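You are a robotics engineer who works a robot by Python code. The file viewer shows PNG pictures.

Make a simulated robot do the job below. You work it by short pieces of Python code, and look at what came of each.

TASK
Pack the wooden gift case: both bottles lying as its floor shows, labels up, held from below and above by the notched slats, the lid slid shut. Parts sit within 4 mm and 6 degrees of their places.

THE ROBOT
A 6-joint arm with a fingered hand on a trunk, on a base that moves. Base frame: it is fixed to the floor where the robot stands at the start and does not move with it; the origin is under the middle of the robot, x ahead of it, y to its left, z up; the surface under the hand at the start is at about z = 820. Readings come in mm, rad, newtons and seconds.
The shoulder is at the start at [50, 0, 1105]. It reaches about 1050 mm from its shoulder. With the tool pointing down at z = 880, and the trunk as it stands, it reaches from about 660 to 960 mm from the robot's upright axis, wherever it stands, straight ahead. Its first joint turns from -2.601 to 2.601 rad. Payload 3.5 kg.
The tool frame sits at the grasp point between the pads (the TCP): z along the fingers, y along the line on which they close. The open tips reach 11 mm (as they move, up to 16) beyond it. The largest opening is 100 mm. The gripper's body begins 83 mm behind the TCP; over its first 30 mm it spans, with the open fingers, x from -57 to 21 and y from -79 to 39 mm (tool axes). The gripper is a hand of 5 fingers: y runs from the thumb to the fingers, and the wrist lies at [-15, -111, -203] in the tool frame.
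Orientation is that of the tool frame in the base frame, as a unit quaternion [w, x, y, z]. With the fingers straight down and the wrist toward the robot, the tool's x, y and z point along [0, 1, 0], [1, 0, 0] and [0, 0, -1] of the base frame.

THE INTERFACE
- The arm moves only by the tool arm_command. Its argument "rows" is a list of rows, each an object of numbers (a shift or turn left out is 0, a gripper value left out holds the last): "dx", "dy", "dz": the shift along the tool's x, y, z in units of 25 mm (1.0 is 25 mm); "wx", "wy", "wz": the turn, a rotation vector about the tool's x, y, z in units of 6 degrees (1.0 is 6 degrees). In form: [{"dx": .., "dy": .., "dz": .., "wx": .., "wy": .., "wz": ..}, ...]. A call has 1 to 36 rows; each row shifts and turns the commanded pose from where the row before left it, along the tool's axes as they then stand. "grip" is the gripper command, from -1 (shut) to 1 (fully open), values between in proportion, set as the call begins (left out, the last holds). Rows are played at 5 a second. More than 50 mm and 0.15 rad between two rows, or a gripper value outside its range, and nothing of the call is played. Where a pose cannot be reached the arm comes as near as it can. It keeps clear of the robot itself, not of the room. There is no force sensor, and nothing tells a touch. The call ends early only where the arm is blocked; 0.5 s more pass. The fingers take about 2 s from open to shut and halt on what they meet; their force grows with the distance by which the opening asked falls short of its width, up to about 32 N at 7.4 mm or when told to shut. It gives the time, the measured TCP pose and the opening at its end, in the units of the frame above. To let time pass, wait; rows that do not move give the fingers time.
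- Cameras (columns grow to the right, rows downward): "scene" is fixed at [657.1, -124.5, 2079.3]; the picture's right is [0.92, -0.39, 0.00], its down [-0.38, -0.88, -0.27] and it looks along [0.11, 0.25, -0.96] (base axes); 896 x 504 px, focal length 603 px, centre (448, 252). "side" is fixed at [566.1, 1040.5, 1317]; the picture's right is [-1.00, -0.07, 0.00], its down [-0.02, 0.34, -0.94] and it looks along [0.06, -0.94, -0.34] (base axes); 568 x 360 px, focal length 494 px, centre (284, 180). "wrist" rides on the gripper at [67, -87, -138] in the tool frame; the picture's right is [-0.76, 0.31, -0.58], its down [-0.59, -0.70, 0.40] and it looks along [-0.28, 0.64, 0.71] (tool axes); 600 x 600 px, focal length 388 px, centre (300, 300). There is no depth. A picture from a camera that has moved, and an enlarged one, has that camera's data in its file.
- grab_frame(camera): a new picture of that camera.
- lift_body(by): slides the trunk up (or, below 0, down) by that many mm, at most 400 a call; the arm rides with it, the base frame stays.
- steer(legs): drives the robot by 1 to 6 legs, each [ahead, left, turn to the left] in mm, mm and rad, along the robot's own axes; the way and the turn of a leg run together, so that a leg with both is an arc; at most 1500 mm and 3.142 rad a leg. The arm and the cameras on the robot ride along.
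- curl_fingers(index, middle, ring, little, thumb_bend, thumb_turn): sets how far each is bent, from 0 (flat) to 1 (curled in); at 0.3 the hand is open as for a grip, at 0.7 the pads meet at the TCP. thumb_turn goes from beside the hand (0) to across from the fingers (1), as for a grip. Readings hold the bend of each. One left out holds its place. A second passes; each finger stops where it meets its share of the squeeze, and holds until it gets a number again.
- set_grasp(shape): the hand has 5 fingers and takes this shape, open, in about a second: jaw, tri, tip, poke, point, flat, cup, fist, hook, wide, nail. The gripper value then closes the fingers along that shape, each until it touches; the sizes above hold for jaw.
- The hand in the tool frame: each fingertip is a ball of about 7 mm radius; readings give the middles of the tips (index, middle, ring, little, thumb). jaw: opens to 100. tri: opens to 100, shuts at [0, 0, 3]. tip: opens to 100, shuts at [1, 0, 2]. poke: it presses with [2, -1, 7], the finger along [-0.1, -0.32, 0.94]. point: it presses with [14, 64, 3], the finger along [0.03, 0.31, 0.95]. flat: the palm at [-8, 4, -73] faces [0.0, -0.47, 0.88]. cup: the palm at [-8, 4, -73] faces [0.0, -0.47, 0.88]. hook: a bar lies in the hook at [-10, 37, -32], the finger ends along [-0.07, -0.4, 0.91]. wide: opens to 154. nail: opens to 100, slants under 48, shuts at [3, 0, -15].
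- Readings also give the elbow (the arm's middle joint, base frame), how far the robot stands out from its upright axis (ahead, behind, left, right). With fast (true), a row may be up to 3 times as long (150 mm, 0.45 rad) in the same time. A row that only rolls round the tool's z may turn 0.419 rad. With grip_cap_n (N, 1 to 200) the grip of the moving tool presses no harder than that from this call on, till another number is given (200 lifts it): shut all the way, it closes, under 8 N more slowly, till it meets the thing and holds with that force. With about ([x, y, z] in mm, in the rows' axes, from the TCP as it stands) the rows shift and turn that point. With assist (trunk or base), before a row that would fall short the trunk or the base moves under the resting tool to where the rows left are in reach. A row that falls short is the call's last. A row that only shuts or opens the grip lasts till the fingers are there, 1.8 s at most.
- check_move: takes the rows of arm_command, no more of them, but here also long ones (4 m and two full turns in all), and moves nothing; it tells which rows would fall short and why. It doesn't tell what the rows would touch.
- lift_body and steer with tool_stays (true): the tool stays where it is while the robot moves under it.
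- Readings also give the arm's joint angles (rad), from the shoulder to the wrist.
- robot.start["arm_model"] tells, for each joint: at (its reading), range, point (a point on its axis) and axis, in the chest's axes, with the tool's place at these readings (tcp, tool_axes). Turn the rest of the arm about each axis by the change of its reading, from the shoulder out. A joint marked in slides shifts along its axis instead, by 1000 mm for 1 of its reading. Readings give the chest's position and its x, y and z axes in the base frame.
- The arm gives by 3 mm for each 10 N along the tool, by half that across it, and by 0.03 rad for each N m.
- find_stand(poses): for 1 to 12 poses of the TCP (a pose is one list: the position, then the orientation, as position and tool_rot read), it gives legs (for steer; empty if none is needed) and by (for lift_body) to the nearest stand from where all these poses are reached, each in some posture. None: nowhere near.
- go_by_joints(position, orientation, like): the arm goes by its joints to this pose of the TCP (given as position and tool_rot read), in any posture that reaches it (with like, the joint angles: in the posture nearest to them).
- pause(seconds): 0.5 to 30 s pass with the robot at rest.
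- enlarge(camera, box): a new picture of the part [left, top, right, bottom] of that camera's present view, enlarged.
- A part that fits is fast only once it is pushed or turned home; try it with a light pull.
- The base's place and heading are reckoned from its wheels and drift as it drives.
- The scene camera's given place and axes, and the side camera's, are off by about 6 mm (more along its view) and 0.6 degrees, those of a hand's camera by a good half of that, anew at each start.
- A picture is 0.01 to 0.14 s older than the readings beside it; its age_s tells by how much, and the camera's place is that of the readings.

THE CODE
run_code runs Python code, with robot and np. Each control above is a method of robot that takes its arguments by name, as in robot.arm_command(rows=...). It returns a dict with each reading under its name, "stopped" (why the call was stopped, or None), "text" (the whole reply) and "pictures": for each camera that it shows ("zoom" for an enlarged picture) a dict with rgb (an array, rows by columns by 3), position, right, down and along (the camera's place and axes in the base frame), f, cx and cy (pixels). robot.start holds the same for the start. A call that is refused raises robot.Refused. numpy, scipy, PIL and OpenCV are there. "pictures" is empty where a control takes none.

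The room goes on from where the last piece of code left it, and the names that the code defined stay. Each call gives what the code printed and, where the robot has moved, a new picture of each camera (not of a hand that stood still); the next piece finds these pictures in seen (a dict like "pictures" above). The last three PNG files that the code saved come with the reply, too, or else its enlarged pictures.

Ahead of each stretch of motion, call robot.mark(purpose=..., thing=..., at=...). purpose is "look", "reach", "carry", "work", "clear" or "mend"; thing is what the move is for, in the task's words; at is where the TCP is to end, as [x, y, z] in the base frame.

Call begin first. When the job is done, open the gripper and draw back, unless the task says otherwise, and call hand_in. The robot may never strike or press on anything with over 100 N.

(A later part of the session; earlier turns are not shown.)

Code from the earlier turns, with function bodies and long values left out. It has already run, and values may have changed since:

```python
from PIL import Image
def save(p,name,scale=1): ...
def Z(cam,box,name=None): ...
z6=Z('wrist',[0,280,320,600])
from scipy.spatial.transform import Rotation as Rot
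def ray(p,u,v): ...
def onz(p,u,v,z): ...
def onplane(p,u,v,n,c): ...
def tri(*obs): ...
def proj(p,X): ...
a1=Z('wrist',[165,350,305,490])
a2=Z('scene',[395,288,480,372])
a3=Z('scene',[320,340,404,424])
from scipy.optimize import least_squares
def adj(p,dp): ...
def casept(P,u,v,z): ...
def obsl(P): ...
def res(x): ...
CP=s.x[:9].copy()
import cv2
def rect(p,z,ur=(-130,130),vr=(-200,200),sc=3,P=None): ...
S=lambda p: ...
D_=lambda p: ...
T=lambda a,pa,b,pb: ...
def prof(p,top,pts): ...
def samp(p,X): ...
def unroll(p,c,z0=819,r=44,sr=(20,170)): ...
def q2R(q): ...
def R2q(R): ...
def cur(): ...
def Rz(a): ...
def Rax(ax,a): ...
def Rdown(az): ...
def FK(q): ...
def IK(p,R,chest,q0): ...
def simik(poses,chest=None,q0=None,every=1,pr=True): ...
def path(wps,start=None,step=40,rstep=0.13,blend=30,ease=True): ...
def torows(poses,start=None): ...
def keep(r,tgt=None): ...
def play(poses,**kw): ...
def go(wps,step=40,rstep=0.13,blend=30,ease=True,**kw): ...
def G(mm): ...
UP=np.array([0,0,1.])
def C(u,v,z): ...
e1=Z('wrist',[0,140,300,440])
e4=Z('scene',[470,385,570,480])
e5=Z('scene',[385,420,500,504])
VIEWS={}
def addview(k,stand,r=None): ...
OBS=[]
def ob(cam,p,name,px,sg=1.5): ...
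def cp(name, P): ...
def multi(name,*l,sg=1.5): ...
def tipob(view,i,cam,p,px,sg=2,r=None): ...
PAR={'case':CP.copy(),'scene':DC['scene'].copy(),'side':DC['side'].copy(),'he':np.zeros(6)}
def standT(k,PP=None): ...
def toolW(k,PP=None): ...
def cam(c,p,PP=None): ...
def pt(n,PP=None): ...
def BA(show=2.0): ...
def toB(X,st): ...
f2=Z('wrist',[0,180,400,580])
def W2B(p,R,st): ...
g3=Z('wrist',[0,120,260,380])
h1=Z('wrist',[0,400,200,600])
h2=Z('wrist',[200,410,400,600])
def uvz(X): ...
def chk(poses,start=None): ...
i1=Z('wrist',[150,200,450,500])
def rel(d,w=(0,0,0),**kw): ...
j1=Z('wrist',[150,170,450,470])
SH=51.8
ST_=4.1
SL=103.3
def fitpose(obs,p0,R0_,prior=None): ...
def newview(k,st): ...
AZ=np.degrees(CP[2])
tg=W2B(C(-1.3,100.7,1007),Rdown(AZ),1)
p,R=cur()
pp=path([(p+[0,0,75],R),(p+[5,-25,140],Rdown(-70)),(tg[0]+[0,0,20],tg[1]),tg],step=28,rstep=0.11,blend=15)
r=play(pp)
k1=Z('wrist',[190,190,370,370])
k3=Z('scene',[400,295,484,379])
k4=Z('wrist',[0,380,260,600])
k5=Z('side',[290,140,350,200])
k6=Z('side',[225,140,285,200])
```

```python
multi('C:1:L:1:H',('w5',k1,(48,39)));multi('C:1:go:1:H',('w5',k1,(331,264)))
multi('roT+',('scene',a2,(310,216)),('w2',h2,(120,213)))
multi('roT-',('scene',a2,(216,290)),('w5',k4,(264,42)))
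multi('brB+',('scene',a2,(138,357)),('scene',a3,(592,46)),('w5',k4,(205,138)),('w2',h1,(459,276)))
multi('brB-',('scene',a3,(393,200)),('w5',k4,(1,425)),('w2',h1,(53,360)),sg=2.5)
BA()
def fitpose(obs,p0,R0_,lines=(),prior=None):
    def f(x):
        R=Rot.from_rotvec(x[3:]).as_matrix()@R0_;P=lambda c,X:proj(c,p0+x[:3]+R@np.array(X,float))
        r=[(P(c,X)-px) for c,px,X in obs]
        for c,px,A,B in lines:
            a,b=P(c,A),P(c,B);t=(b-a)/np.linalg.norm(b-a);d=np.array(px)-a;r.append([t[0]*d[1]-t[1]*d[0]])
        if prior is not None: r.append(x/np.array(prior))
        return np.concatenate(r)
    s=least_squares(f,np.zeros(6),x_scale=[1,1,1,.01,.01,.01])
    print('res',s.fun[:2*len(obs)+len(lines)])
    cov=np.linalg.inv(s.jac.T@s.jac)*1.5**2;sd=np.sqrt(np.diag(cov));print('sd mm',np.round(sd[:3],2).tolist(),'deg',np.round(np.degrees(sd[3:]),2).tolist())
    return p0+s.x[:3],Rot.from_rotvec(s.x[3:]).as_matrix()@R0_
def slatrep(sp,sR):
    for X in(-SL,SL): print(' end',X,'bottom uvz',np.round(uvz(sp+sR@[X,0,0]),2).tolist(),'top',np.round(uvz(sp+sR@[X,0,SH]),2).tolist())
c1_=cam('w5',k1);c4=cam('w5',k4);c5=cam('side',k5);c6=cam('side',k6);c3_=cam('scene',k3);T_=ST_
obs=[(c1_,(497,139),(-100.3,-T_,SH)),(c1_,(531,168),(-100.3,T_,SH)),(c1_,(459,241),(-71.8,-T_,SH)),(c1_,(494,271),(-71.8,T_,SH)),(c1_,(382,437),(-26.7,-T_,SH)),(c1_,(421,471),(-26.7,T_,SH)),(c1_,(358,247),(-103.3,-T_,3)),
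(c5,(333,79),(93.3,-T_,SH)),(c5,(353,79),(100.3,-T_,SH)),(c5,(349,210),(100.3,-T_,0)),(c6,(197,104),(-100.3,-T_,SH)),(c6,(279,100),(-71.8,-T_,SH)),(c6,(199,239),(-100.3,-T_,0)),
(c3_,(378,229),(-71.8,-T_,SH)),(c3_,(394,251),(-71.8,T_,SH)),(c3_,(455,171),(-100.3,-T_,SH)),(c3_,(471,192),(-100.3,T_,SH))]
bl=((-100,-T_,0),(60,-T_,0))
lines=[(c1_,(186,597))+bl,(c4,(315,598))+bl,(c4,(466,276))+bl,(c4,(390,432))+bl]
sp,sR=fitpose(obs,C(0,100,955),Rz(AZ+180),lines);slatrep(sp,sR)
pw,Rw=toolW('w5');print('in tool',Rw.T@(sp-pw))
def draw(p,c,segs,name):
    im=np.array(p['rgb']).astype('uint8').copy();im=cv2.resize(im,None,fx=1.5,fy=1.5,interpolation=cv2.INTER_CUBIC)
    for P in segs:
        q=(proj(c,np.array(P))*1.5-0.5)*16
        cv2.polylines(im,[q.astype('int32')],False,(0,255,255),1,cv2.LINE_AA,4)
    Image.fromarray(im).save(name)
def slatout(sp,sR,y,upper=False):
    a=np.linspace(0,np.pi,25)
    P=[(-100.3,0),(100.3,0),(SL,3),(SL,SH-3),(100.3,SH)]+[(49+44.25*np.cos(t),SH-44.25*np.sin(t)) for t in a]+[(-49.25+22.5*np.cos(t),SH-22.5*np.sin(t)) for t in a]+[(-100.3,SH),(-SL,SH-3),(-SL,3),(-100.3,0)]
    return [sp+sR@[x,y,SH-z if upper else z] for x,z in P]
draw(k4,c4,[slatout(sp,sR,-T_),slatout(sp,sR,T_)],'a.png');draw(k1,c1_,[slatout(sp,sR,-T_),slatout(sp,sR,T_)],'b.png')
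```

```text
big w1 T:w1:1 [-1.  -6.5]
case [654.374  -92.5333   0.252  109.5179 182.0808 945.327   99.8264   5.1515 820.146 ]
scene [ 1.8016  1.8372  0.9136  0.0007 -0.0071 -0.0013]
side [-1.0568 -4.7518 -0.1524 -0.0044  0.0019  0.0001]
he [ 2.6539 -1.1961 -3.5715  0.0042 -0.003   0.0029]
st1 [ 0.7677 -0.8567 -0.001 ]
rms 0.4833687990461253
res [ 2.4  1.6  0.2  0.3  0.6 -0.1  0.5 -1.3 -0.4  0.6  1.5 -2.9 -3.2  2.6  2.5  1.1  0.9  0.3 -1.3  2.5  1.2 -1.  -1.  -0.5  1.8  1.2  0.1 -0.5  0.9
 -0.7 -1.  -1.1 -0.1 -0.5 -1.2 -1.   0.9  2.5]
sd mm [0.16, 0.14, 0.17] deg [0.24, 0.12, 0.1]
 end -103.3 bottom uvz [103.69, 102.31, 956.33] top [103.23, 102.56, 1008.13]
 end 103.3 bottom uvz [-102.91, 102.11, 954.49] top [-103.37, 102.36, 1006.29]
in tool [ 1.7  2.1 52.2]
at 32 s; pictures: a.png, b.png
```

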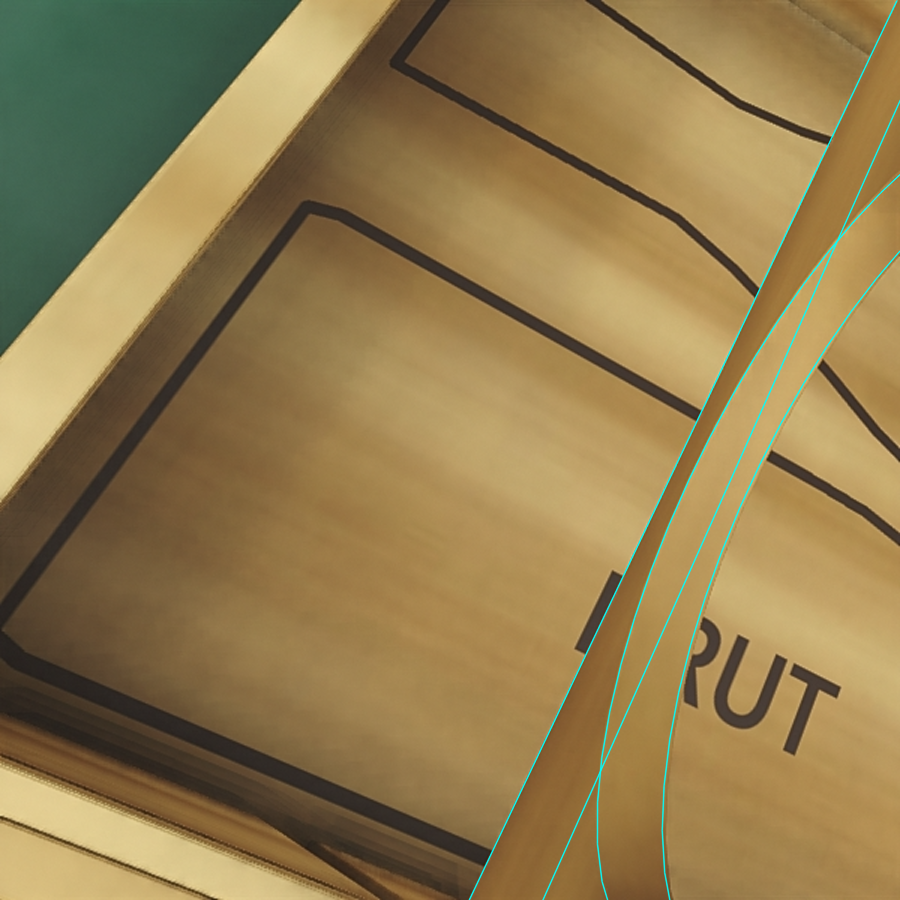

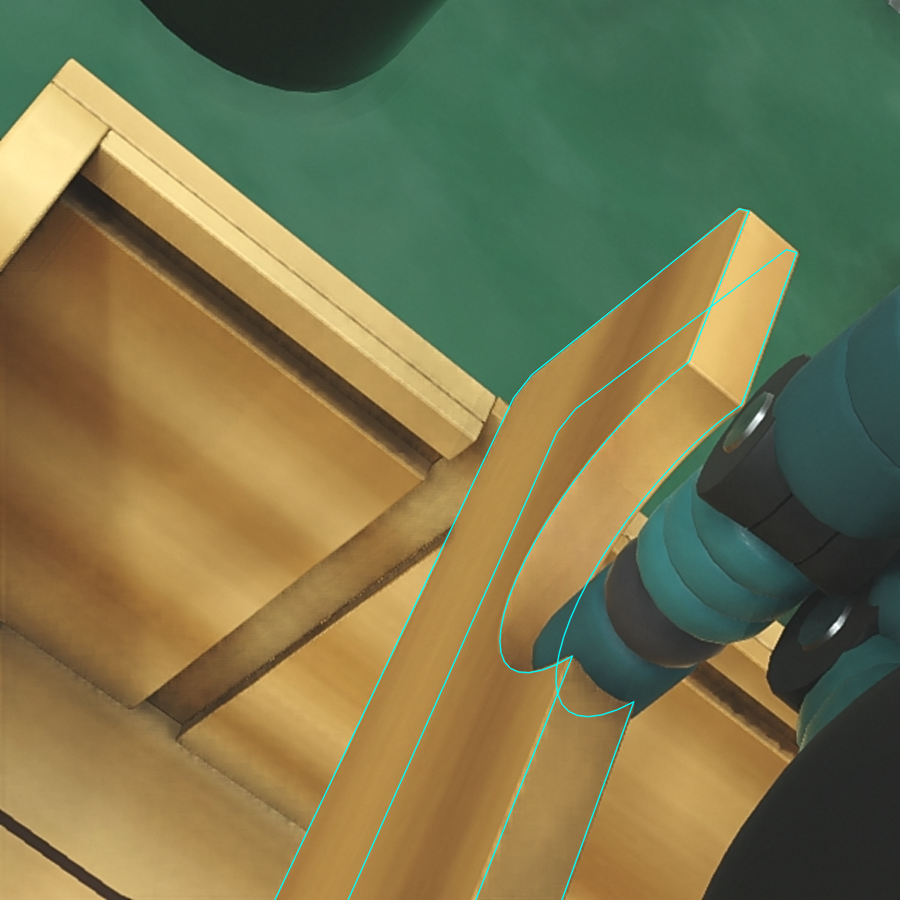

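```python
U=np.array([np.cos(CP[2]),np.sin(CP[2]),0]);V=np.array([-np.sin(CP[2]),np.cos(CP[2]),0])
def relw(du,dv,dz,rot=None,about=None,**kw):
    p,R=cur();Q=np.eye(3) if rot is None else Rot.from_rotvec(np.radians(rot[0]*U+rot[1]*V+rot[2]*UP)).as_matrix()
    a=np.zeros(3) if about is None else np.array(about)
    return go([(p+du*U+dv*V+dz*UP+a-Q@a,Q@R)],**kw)
INT=(Rw.T@(sp-pw),Rw.T@sR)
def slatnow(st):
    p,R=cur();Rs,ts=standT(st);p=Rs@p+ts;R=Rs@R
    return p+R@INT[0],R@INT[1]
r=relw(-0.4,-2.4,-7.5,rot=(0,0.3,0),step=5)
slatrep(*slatnow(1));newview('w6',1)
l1=Z('wrist',[190,190,370,370]);l2=Z('side',[290,140,350,200]);l3=Z('scene',[400,295,484,379])
```

```text
t=33.0 pos [627.4   4.3 999.1] gap 29.1 stopped None err [ 0.2  1.2 -1. ] roterr(deg) [0.34, 0.23, 0.41]
  q [0.072, 1.749, 0.0, 0.079, 0.215, -1.145, -0.354] chest [-72.0, -0.3, 1104.7]
 end -103.3 bottom uvz [103.56, 102.25, 947.06] top [103.49, 102.17, 998.86]
 end 103.3 bottom uvz [-103.03, 100.41, 946.77] top [-103.11, 100.34, 998.57]
at 33 s; pictures: scene, wrist, side, 076_zoom.png, 077_zoom.png, 078_zoom.png
```

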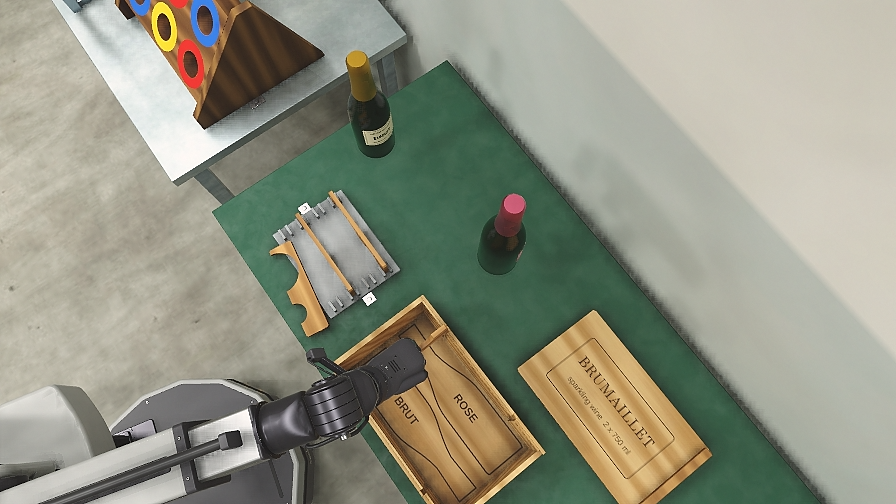

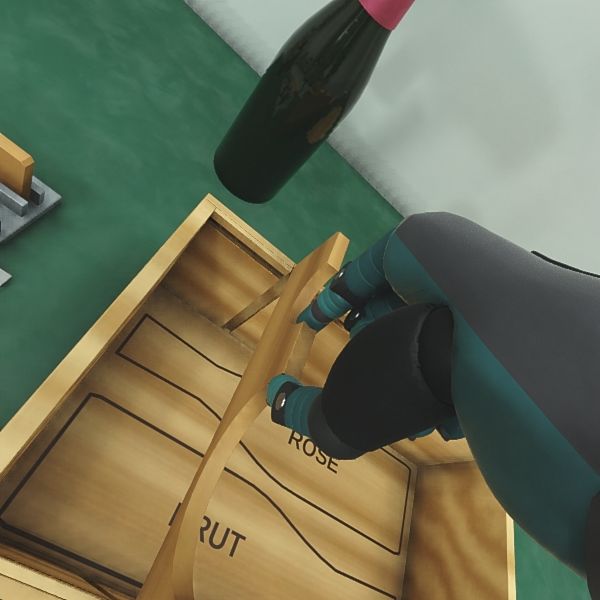

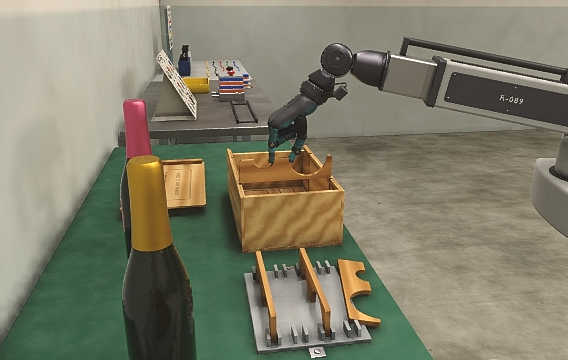

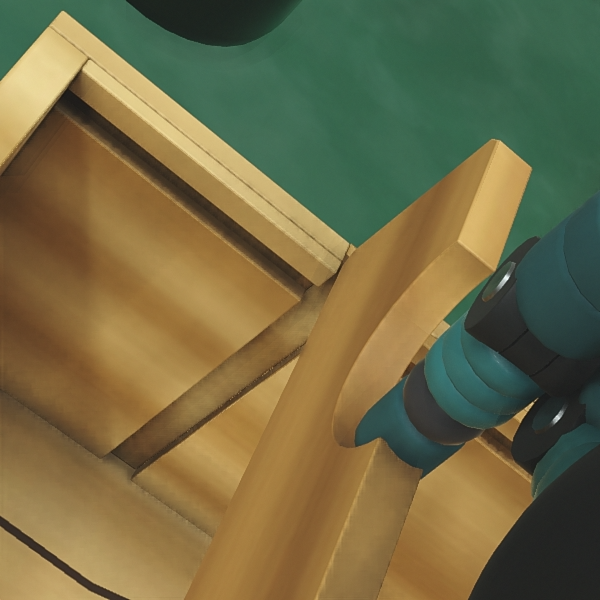

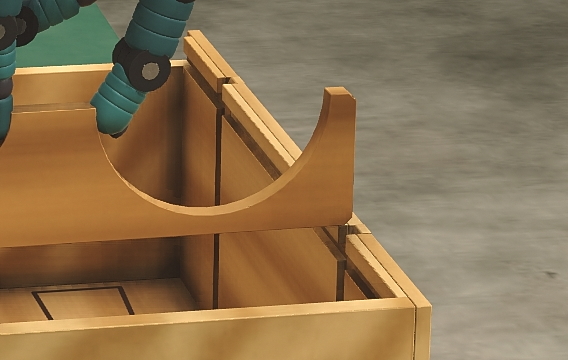

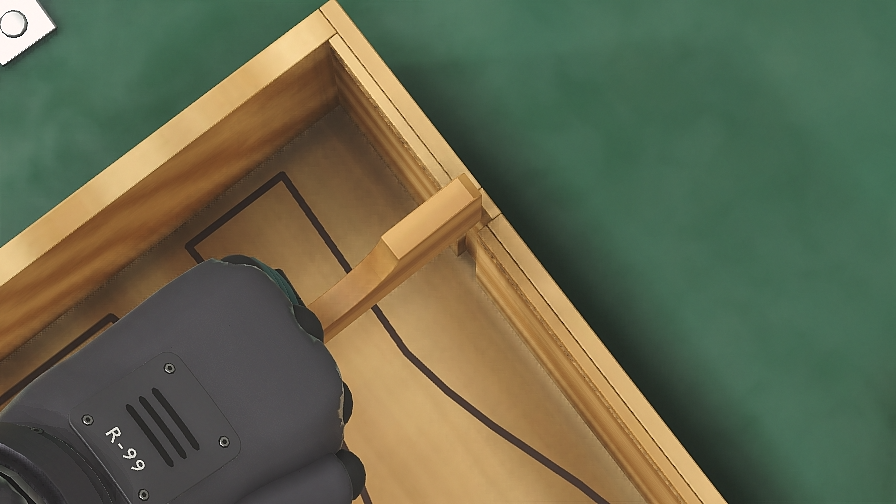

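```python
l4=Z('wrist',[0,290,260,550]);l5=Z('wrist',[380,430,540,590]);l6=Z('side',[225,140,285,200])
```

```text
at 33 s; pictures: 080_zoom.png, 081_zoom.png, 082_zoom.png
```

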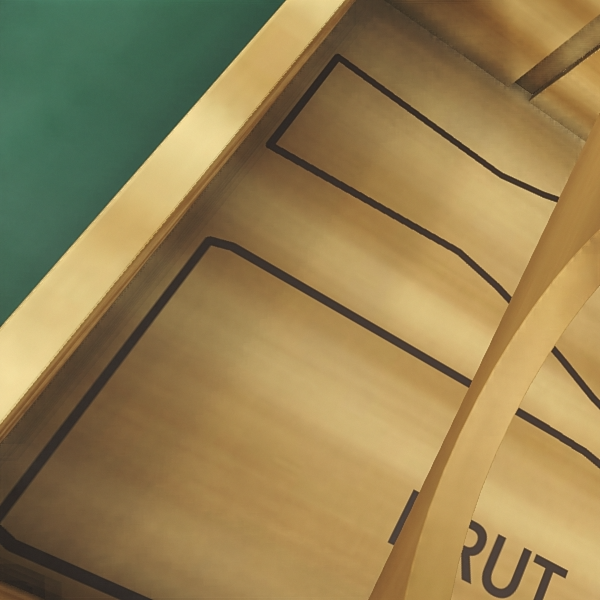

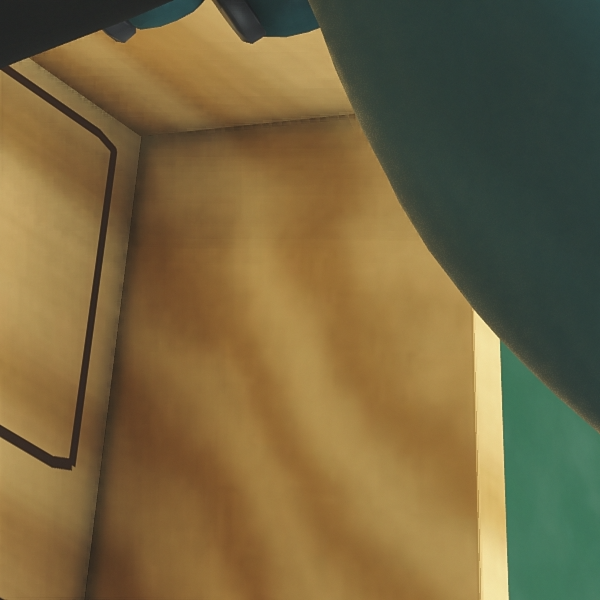

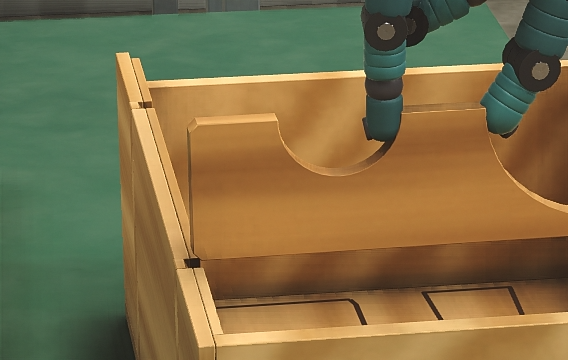

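```python
import inspect
multi('C:1:L:1:H',('w6',l1,(63,11)));multi('C:1:go:1:H',('w6',l1,(349,244)))
multi('roT+',('w6',l4,(338,58)));multi('roT-',('w6',l4,(270,146)));multi('brB+',('w6',l4,(210,241)))
multi('roB+',('scene',e4,(460,329)),('w6',l5,(113,151)),('w0',a1,(240,366)))
multi('roB-',('scene',e4,(285,476)),('scene',e5,(729,328)),('w6',l5,(72,465)),('w0',z6,(379,451)))
multi('brT+',('scene',e5,(649,407)),('w0',z6,(367,531)))
NP=[0.45,0.0025]
def BA(show=2.0,quiet=False):
    for k,(st,_,_) in VIEWS.items():
        PAR.setdefault('n'+k,np.zeros(6))
        if st: PAR.setdefault('st%d'%st,PAR.get('st%d'%(st-1),np.zeros(3)).copy())
    for n in set(o[3] for o in OBS):
        if n[:2] not in('C:','T:') and 'p'+n not in PAR: PAR['p'+n]=tri(*[(cam(o[0],o[1]),*o[2]) for o in OBS if o[3]==n])[0]
    keys=list(PAR);sz=[len(PAR[k]) for k in keys];off=np.r_[0,np.cumsum(sz)]
    sc=np.concatenate([{'case':np.r_[1,1,.002,np.ones(6)]}.get(k,np.r_[1,1,1,.002,.002,.002] if len(PAR[k])==6 else (np.r_[1,1,.002] if k.startswith('st') else np.ones(3))) for k in keys])
    def un(x): return {k:x[off[i]:off[i+1]] for i,k in enumerate(keys)}
    def f(x):
        PP=un(x);r=[];cache={}
        for c,p,px,n,sg in OBS:
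            kk=(c,p['f'],p['cx'],p['cy'])
            if kk not in cache: cache[kk]=cam(c,p,PP)
            r.append((proj(cache[kk],pt(n,PP))-px)/(sg*0.67))
        for c,s in(('scene',1),('side',1),('he',.55)): r+= [PP[c][:3]/(4.5*s),PP[c][3:]/(0.007*s)]
        for k in keys:
            if k.startswith('nw'): r+=[PP[k][:3]/NP[0],PP[k][3:]/NP[1]]
            if k.startswith('st'):
                i=int(k[2:]);d=PP[k]-PP.get('st%d'%(i-1),np.zeros(3));r.append(d/np.array([4,4,.005]))
        r.append([(PP['case'][8]-820)/3])
        return np.concatenate(r)
    s=least_squares(f,np.concatenate([PAR[k] for k in keys]),x_scale=sc,loss='soft_l1',f_scale=2,max_nfev=12)
    PAR.update({k:v.copy() for k,v in un(s.x).items()})
    for i,o in enumerate(OBS):
        e=s.fun[2*i:2*i+2]
        if np.abs(e).max()>show*1.5: print('  big',o[0],o[3],e*o[4]*.67)
    with np.printoptions(precision=4):
        for k in keys:
            if k in('case','scene','side','he') or k.startswith('st'): print(k,PAR[k])
    print('rms',np.sqrt((s.fun[:2*len(OBS)]**2).mean()))
    CP[:]=PAR['case']
BA()
for k in VIEWS: print(k,np.round(PAR['n'+k][:3],2).tolist(),np.round(np.degrees(PAR['n'+k][3:]),2).tolist())
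for n in('roT+','roT-','roB+','roB-','brB+','brB-','brT+'): print(n,uvz(PAR['p'+n]))
c1_=cam('w6',l1);c4=cam('w6',l4);c5=cam('side',l2);c6=cam('side',l6);c3_=cam('scene',l3)
obs=[(c1_,(497,139),(-100.3,-T_,SH)),(c1_,(531,168),(-100.3,T_,SH)),(c1_,(459,241),(-71.8,-T_,SH)),(c1_,(494,271),(-71.8,T_,SH)),(c1_,(382,437),(-26.7,-T_,SH)),(c1_,(421,471),(-26.7,T_,SH)),(c1_,(358,247),(-103.3,-T_,3)),
(c5,(330,95),(93.3,-T_,SH)),(c5,(350,95),(100.3,-T_,SH)),(c5,(347,225),(100.3,-T_,0)),(c6,(196,125),(-100.3,-T_,SH)),(c6,(277,121),(-71.8,-T_,SH)),(c6,(199,260),(-100.3,-T_,0)),
(c3_,(383,237),(-71.8,-T_,SH)),(c3_,(399,259),(-71.8,T_,SH)),(c3_,(459,178),(-100.3,-T_,SH)),(c3_,(475,199),(-100.3,T_,SH))]
c4b=cam('w6',dict(k4,**{k:l4[k] for k in('position','right','down','along')}))
lines=[(c1_,(186,597))+bl,(c4b,(315,598))+bl,(c4b,(466,276))+bl,(c4b,(390,432))+bl]
sp,sR=fitpose(obs,C(0,100,947),Rz(AZ+180),lines);slatrep(sp,sR)
pw,Rw=toolW('w6');print('in tool',Rw.T@(sp-pw))
```

```text
case [654.7465 -91.8528   0.2526 109.5802 182.0609 945.6248  99.8822   5.157  820.3114]
scene [ 3.2718  3.8144  1.7972 -0.0005 -0.0062 -0.0009]
side [-1.4381 -3.5244  0.0936 -0.0046  0.002   0.0007]
he [ 2.5238 -1.2176 -3.7886  0.0038 -0.002   0.0007]
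st1 [ 0.1833 -0.4116 -0.0026]
rms 0.6676251991576921
w0 [-0.02, 0.0, -0.07] [0.08, -0.1, 0.0]
w1 [-0.13, -0.3, 0.3] [-0.02, 0.1, -0.01]
w2 [1.19, -0.07, -0.4] [-0.15, -0.11, -0.03]
w1b [-0.0, -0.0, 0.0] [0.0, 0.0, 0.0]
w3 [-0.1, 0.74, 0.24] [-0.02, 0.04, 0.06]
w4 [-0.0, 0.0, -0.0] [-0.0, -0.0, 0.0]
w5 [0.12, -0.08, 0.21] [-0.01, -0.04, -0.18]
w6 [-0.83, -0.14, -0.32] [0.04, 0.1, 0.08]
roT+ [ 69.5 165.  826.5]
roT- [ 28.6 164.9 826.8]
roB+ [  91.  -162.2  825.3]
roB- [   7.1 -161.9  826.1]
brB+ [ -6.6 162.1 826.3]
brB- [-91.2 161.4 823.6]
brT+ [ -28.5 -164.9  825.2]
res [ 2.4  1.6  0.3  0.2  0.3 -0.   0.3 -1.2 -1.1  0.9  0.8 -2.5 -2.8  2.5  1.   0.6 -0.7 -0.4 -2.7  2.   1.5 -1.  -0.2 -1.3  2.   0.5  0.1 -0.5  1.
 -1.  -1.2 -0.5 -0.2 -0.2 -1.1 -1.4  0.8  2.3]
sd mm [0.16, 0.14, 0.17] deg [0.24, 0.12, 0.1]
 end -103.3 bottom uvz [103.76, 101.22, 948.32] top [103.65, 101.2, 1000.12]
 end 103.3 bottom uvz [-102.82, 98.59, 947.86] top [-102.93, 98.57, 999.66]
in tool [ 0.1  4.1 50.7]
at 33 s; pictures: none, as the robot has not moved
```

```python
INT=(Rw.T@(sp-pw),Rw.T@sR)
def gray(p): return cv2.cvtColor(np.array(p['rgb']).astype('uint8'),cv2.COLOR_RGB2GRAY)
def track(a,b,px,guess=None,h=14,sr=30):
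    A=cv2.GaussianBlur(gray(a),(0,0),1).astype('float32');B=cv2.GaussianBlur(gray(b),(0,0),1).astype('float32')
    g=np.array(px if guess is None else guess,float)
    t=cv2.getRectSubPix(A,(2*h+1,2*h+1),(float(px[0]),float(px[1])));w=cv2.getRectSubPix(B,(2*(h+sr)+1,2*(h+sr)+1),(float(g[0]),float(g[1])))
    m=cv2.matchTemplate(w,t,cv2.TM_CCOEFF_NORMED);_,mx,_,(x,y)=cv2.minMaxLoc(m)
    def sub(a,b,c): return 0.5*(a-c)/(a-2*b+c) if a-2*b+c<0 else 0
    dx=sub(*m[y,x-1:x+2]) if 0<x<2*sr else 0;dy=sub(*m[y-1:y+2,x]) if 0<y<2*sr else 0
    return g+[x+dx-sr,y+dy-sr],mx
def viewfit(k,obs):
    # obs: (pic,px,X world)
    def f(x):
        PP=dict(PAR);PP['n'+k]=x
        return np.concatenate([proj(cam(k,p,PP),X)-px for p,px,X in obs]+[x[:3]/1.0,x[3:]/0.004])
    s=least_squares(f,np.zeros(6),x_scale=[1,1,1,.002,.002,.002]);PAR['n'+k]=s.x;print('view res',s.fun[:-6],'corr',s.x[:3],np.round(np.degrees(s.x[3:]),2).tolist())
REF=[([190,190,370,370],l1,[((63,11),'C:1:L:1:H'),((349,244),'C:1:go:1:H')]),([0,290,260,550],l4,[((338,58),'roT+'),((270,146),'roT-'),((210,241),'brB+')]),([380,430,540,590],l5,[((113,151),'roB+'),((72,465),'roB-')])]
def recheck(k,st,REF,k0):
    newview(k,st);obs=[];pics=[]
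    for box,old,pts in REF:
        z=Z('wrist',box);pics.append(z)
        for px,n in pts:
            X=pt(n) if isinstance(n,str) else n
            e=np.array(px)-proj(cam(k0,old),X)
            q,sc=track(old,z,px,proj(cam(k,z),X)+e)
            if sc>0.8: obs.append((z,q-e,X))
            else: print('lost',n,sc)
    viewfit(k,obs);pw,Rw=toolW(k);slatrep(pw+Rw@INT[0],Rw@INT[1]);return pics
r=relw(-0.3,0,-0.7,rot=(0,0,-0.7),step=5)
pics=recheck('w7',1,REF,'w6')
l3=Z('scene',[400,295,484,379]);l2=Z('side',[290,140,350,200])
print(track(l1,pics[0],(459,241)),track(l1,pics[0],(497,139)))
```

```text
t=33.5 pos [626.9   4.  999. ] gap 29.1 stopped None err [-0.2 -0.2  0.6] roterr(deg) [-0.07, -0.09, -0.19]
  q [0.07, 1.747, 0.0, 0.077, 0.201, -1.14, -0.333] chest [-72.1, -0.3, 1104.7]
view res [ 0.1  0.2  0.  -0.5 -0.1  0.2  0.3  0.1 -0.2  0.  -0.3 -0.   0.2 -0.1] corr [0.9 0.4 0. ] [0.04, -0.0, 0.24]
 end -103.3 bottom uvz [105.13, 99.65, 948.9] top [104.86, 99.74, 1000.7]
 end 103.3 bottom uvz [-101.47, 99.68, 947.84] top [-101.74, 99.77, 999.64]
(array([458.9, 241. ]), 0.9995276927947998) (array([496.9, 139.1]), 0.9988594651222229)
at 34 s; pictures: scene, wrist, side, 086_zoom.png, 087_zoom.png, 088_zoom.png
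```

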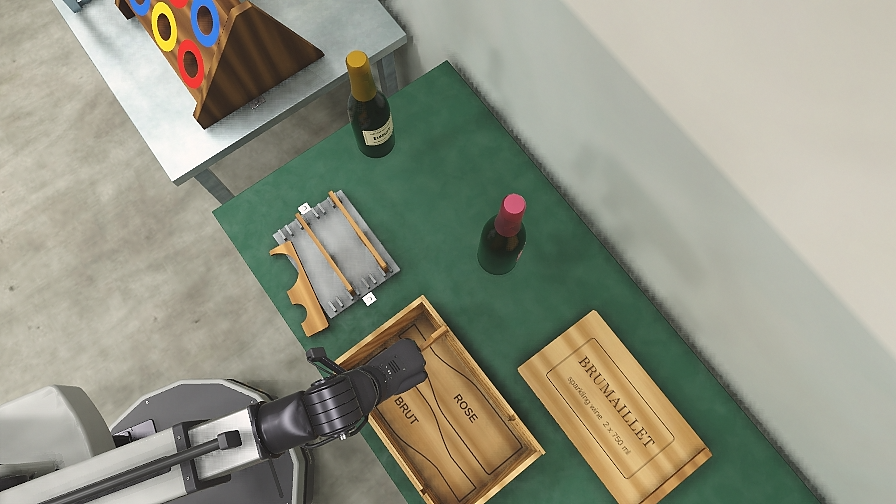

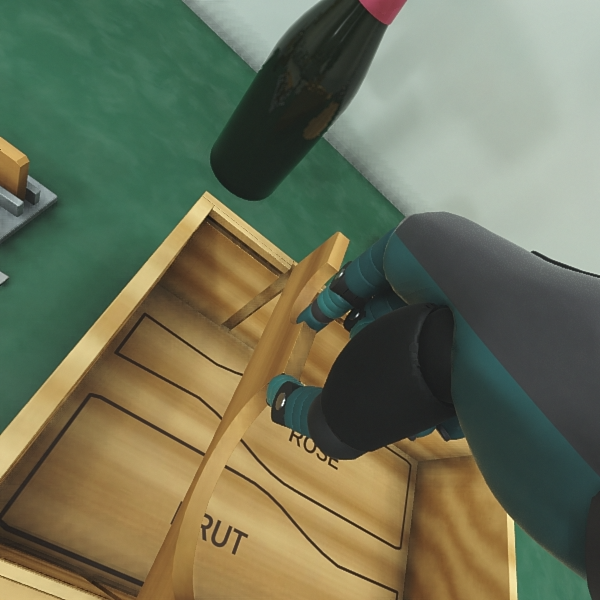

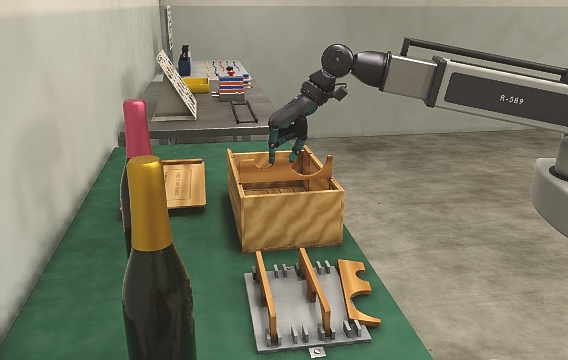

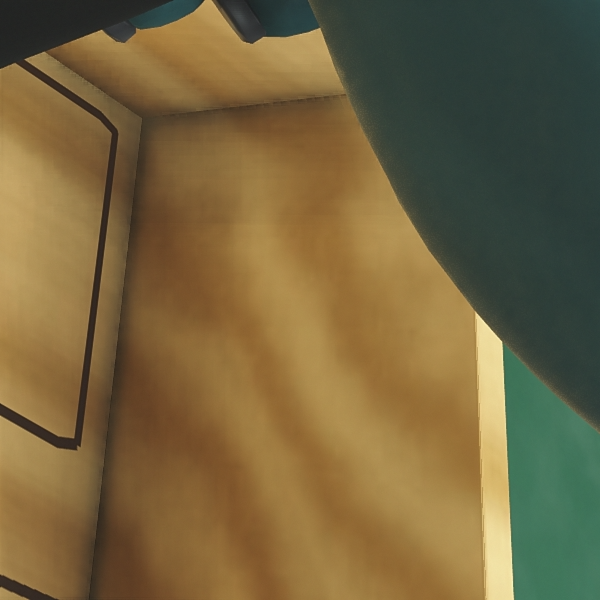

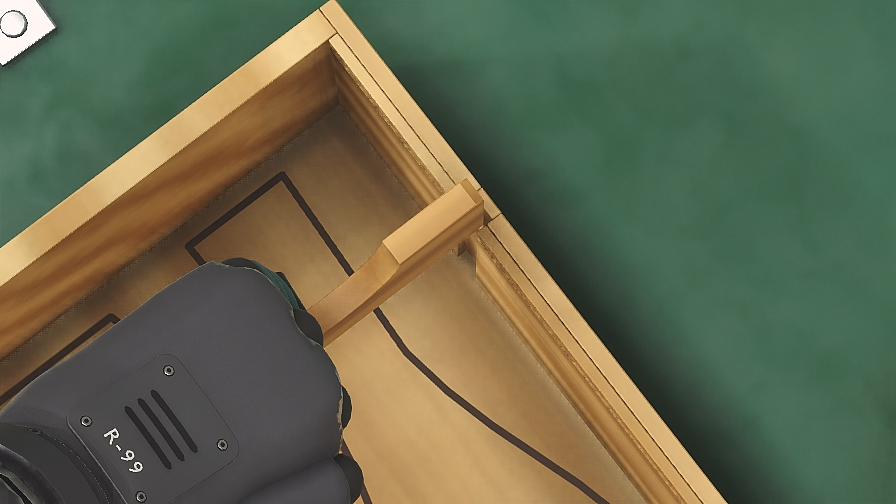

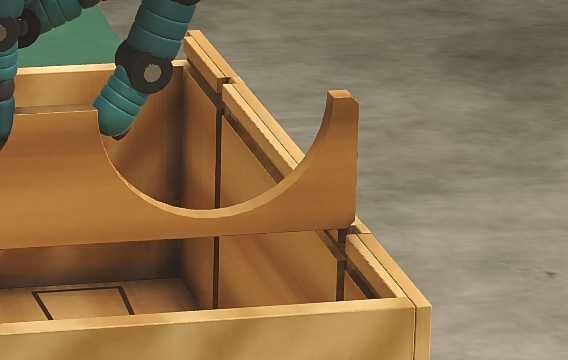

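```python
ms=[]
for k,p in(('w0',a1),('w1',e1),('w2',g3),('w3',i1),('w5',k1),('w6',l1),('w6',l4),('w6',l5),('w7',pics[0]),('w7',pics[1]),('w7',pics[2])):
    _,p0,Rr=VIEWS[k];M=Rr.T@np.array([p['right'],p['down'],p['along']]).T;ms.append((Rr.T@(np.array(p['position'])-p0),M))
    print(k,np.round(ms[-1][0],2).tolist(),np.round(np.degrees(Rot.from_matrix(M@ms[0][1].T).as_rotvec()),3).tolist())
for nm,a,b,pts in(('side',k5,l2,[(333,79),(353,79)]),('scene',k3,l3,[(378,229),(394,251)])):
    print(nm,[track(a,b,q,np.array(q)+([0,19] if nm=='side' else [5,12]),h=7,sr=10) for q in pts])
```

```text
w0 [65.88, -87.99, -137.8] [0.0, -0.0, -0.0]
w1 [64.34, -87.71, -137.57] [-0.097, 0.078, -0.012]
w2 [67.09, -86.88, -137.81] [-0.005, 0.069, -0.038]
w3 [65.71, -86.93, -138.12] [0.03, 0.041, 0.051]
w5 [67.09, -87.3, -137.27] [-0.044, 0.084, 0.143]
w6 [65.27, -85.66, -138.67] [-0.039, 0.023, -0.001]
w6 [65.27, -85.66, -138.67] [-0.039, 0.023, -0.001]
w6 [65.27, -85.66, -138.67] [-0.039, 0.023, -0.001]
w7 [65.14, -87.27, -137.77] [0.026, 0.181, 0.186]
w7 [65.14, -87.27, -137.77] [0.026, 0.181, 0.186]
w7 [65.14, -87.27, -137.77] [0.026, 0.181, 0.186]
side [(array([333. ,  98.2]), 0.9967360496520996), (array([352. ,  97.3]), 0.9755927920341492)]
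scene [(array([382.3, 241.1]), 0.9943956136703491), (array([398.2, 262.9]), 0.9921403527259827)]
at 34 s; pictures: none, as the robot has not moved
```

```python
sel=[0,1,2,3,4,5,8]
MP=np.mean([ms[i][0] for i in sel],0);MR=Rot.from_matrix([ms[i][1] for i in sel]).mean().as_matrix()
def fuse(k,p):
    st,p0,Rr=VIEWS[k];Rc=np.array([p['right'],p['down'],p['along']]).T@MR.T;Rm=Rot.from_matrix([Rr,Rc]).mean().as_matrix()
    VIEWS[k]=(st,(p0+np.array(p['position'])-Rm@MP)/2,Rm)
for k,p in(('w0',a1),('w1',e1),('w1b',f2),('w2',g3),('w3',i1),('w4',j1),('w5',k1),('w6',l1),('w7',pics[0])): fuse(k,p)
def cam(c,p,PP=None):
    PP=PP or PAR
    if c in('scene','side'): return adj(p,PP[c])
    pw,Rw=toolW(c,PP);he=PP['he'];M=Rw@Rot.from_rotvec(he[3:]).as_matrix()@MR
    return dict(p,position=pw+Rw@(MP+he[:3]),right=M[:,0],down=M[:,1],along=M[:,2])
def newview(k,st):
    addview(k,st);PAR['n'+k]=np.zeros(6);fuse(k,robot.grab_frame(camera='wrist')['pictures']['wrist'])
for (box,old,pts),z in zip(REF,pics):
    for px,n in pts:
        q,sc=track(old,z,px,sr=35);multi(n,('w7',z,q),sg=1.5)
NP[:]=[0.5,0.002]
BA()
for k in VIEWS: print(k,np.round(PAR['n'+k][:3],2).tolist(),np.round(np.degrees(PAR['n'+k][3:]),2).tolist())
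c1_=cam('w7',pics[0]);c4b=cam('w7',k4);c5=cam('side',l2);c3_=cam('scene',l3)
obs=[(c1_,(497,139),(-100.3,-T_,SH)),(c1_,(531,168),(-100.3,T_,SH)),(c1_,(459,241),(-71.8,-T_,SH)),(c1_,(494,271),(-71.8,T_,SH)),(c1_,(382,437),(-26.7,-T_,SH)),(c1_,(421,471),(-26.7,T_,SH)),(c1_,(358,247),(-103.3,-T_,3)),
(c5,(333,98),(93.3,-T_,SH)),(c5,(352,97.3),(100.3,-T_,SH)),(c5,(350,228),(100.3,-T_,0)),
(c3_,(382.3,241.1),(-71.8,-T_,SH)),(c3_,(398.2,262.9),(-71.8,T_,SH))]
lines=[(c1_,(186,597))+bl,(c4b,(315,598))+bl,(c4b,(466,276))+bl,(c4b,(390,432))+bl]
sp,sR=fitpose(obs,C(0,100,947),Rz(AZ+180),lines);slatrep(sp,sR)
pw,Rw=toolW('w7');INT=(Rw.T@(sp-pw),Rw.T@sR);print(INT[0])
```

```text
big w3 C:1:L:1:H [-1.4 -3.1]
case [654.685  -92.1145   0.2523 109.7124 182.2597 945.8713 100.0322   5.1698 820.376 ]
scene [ 3.4876  3.4784  3.4316 -0.0004 -0.0059 -0.0011]
side [-1.375  -2.3568  0.8038 -0.0046  0.0021  0.0006]
he [ 1.9018 -1.5595 -4.2103  0.0036 -0.0011  0.0005]
st1 [ 0.5239 -0.0083 -0.0016]
rms 0.6497648984439911
w0 [-0.03, -0.01, -0.01] [0.03, -0.05, -0.0]
w1 [-0.26, -0.47, 0.27] [-0.03, 0.06, -0.02]
w2 [0.46, -0.0, -0.47] [-0.11, -0.0, 0.02]
w1b [0.0, -0.0, 0.0] [0.0, 0.0, -0.0]
w3 [0.2, 0.51, 0.26] [-0.01, 0.06, 0.0]
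w4 [0.0, -0.0, -0.0] [-0.0, -0.0, -0.0]
w5 [-0.05, 0.12, -0.06] [0.03, 0.0, -0.13]
w6 [-0.47, -0.18, 0.07] [-0.01, 0.01, 0.01]
w7 [0.12, 0.02, -0.14] [0.06, -0.03, 0.08]
res [ 2.2  1.   0.2 -0.3  0.3 -0.5  0.3 -1.7 -1.   0.8  1.1 -2.6 -3.3  2.2  1.9  0.3  1.3  0.1 -2.   1.8 -0.5  1.1  0.2  1.1 -1.3 -1.1  0.8  2.5]
sd mm [0.19, 0.14, 0.2] deg [0.24, 0.13, 0.11]
 end -103.3 bottom uvz [102.58, 99.83, 948.34] top [102.36, 99.73, 1000.14]
 end 103.3 bottom uvz [-104.02, 100.41, 947.47] top [-104.23, 100.31, 999.27]
[ 0.4  2.  50.8]
at 34 s; pictures: none, as the robot has not moved
```

```python
r=relw(0.5,0,-8,step=2.7);print(r['fingertips'])
m1_=Z('wrist',[190,190,370,370]);m2=Z('side',[228,140,348,205]);m3_=Z('scene',[400,295,484,379])
print(track(l1,m1_,(459,241)),track(l1,m1_,(497,139)))
```

```text
t=34.6 pos [625.9   4.4 991.5] gap 29.1 stopped None err [-1.5  0.3  0.5] roterr(deg) [0.0, 0.0, 0.0]
  q [0.068, 1.733, 0.0, 0.075, 0.202, -1.124, -0.335] chest [-72.0, -0.3, 1104.7]
[[0.6, 34.0, 4.3], [-8.2, -15.2, -49.1], [-22.5, -19.6, -55.1], [-31.9, -16.9, -62.9], [0.3, -8.9, 3.0]]
(array([458.8, 240.8]), 0.9975436925888062) (array([496.9, 138.7]), 0.9941439628601074)
at 35 s; pictures: scene, wrist, side, 091_zoom.png, 092_zoom.png, 093_zoom.png
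```

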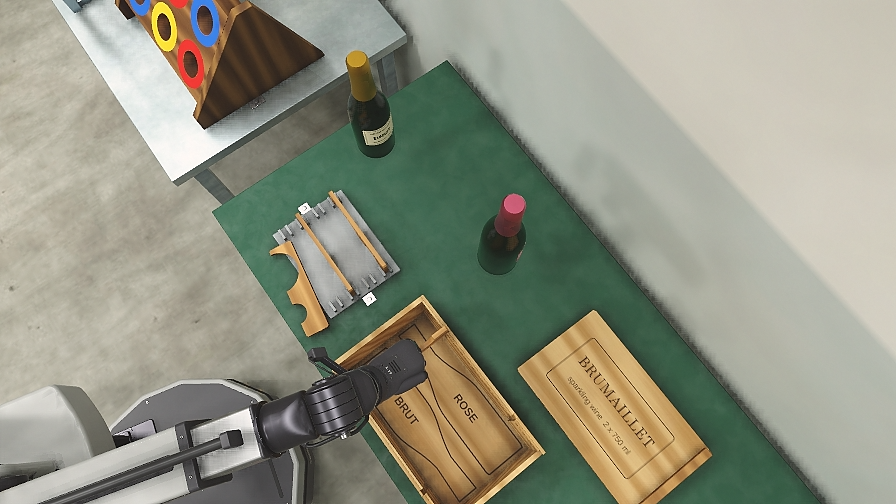

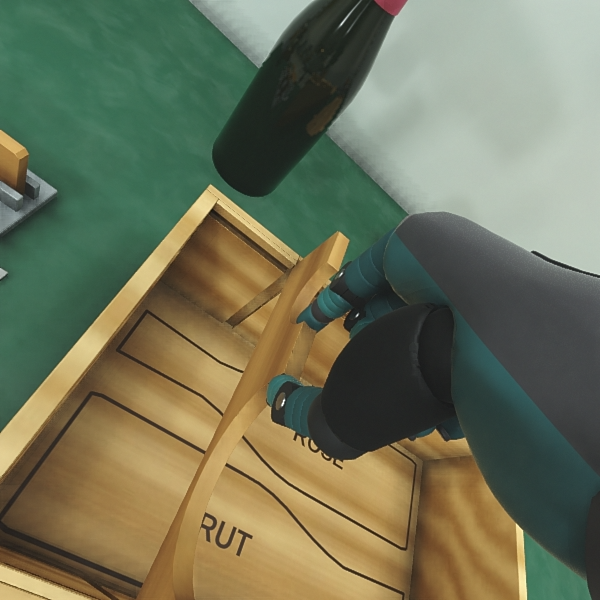

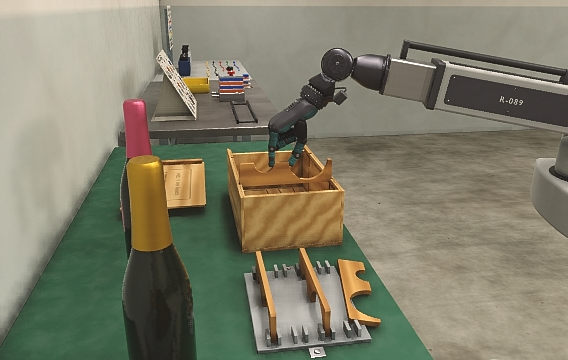

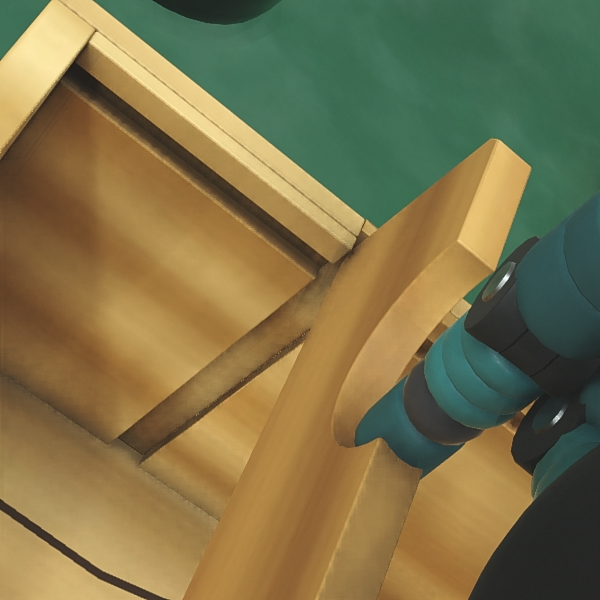

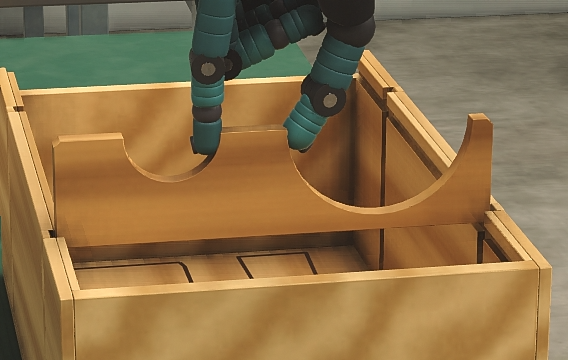

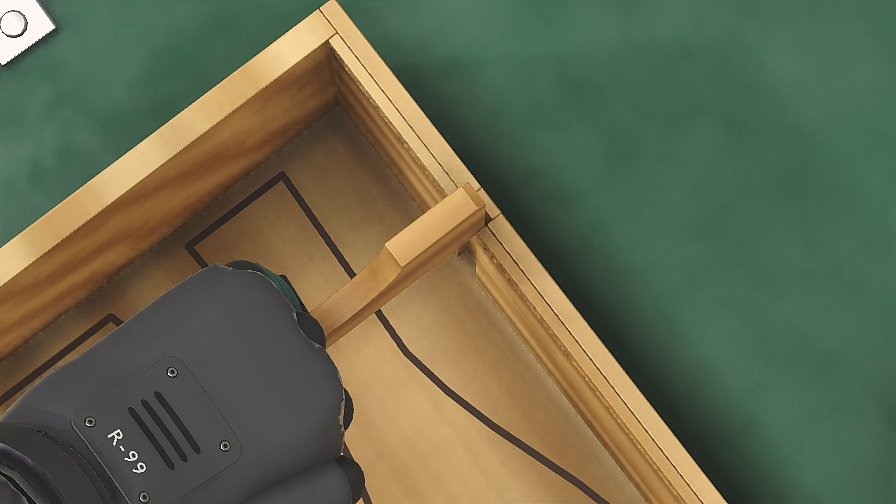

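```python
def shift(ref,box,pts):
    z=Z('wrist',box);o=[track(ref,z,q,h=10,sr=25) for q in pts];print('shift',[(np.round(a-q,1).tolist(),round(s,2)) for (a,s),q in zip(o,pts)]);return max(np.abs(a-q).max() for (a,s),q in zip(o,pts)),z
r=relw(0.4,0,-30,step=8)
d,z=shift(l1,[190,190,370,370],[(459,241),(382,437)])
if d<6:
    r=relw(0,0,-83.5,step=14);print(r['fingertips'])
    d,z=shift(l1,[190,190,370,370],[(459,241),(382,437)])
n1=Z('scene',[400,295,484,379]);n2=Z('wrist',[0,200,400,600])
```

```text
t=36.1 pos [628.7   5.1 962.8] gap 29.1 stopped None err [2.4 0.6 1.3] roterr(deg) [0.09, -0.07, -0.0]
  q [0.068, 1.679, 0.0, 0.072, 0.208, -1.073, -0.347] chest [-72.0, -0.3, 1104.7]
shift [([-1.6, 0.2], 0.99), ([-0.9, 1.1], 1.0)]
t=38.1 pos [625.8   5.9 878.4] gap 29.1 stopped None err [-2.9  0.8 -0.9] roterr(deg) [-0.16, -0.02, -0.09]
  q [0.066, 1.529, 0.0, 0.068, 0.227, -0.923, -0.384] chest [-72.1, -0.3, 1104.8]
[[0.6, 34.0, 4.3], [-8.2, -15.2, -49.1], [-22.5, -19.6, -55.1], [-31.9, -16.9, -62.9], [0.3, -8.9, 3.0]]
shift [([0.8, 0.4], 0.92), ([1.5, 1.1], 0.98)]
at 38 s; pictures: scene, wrist, side, 098_zoom.png, 099_zoom.png, 100_zoom.png
```

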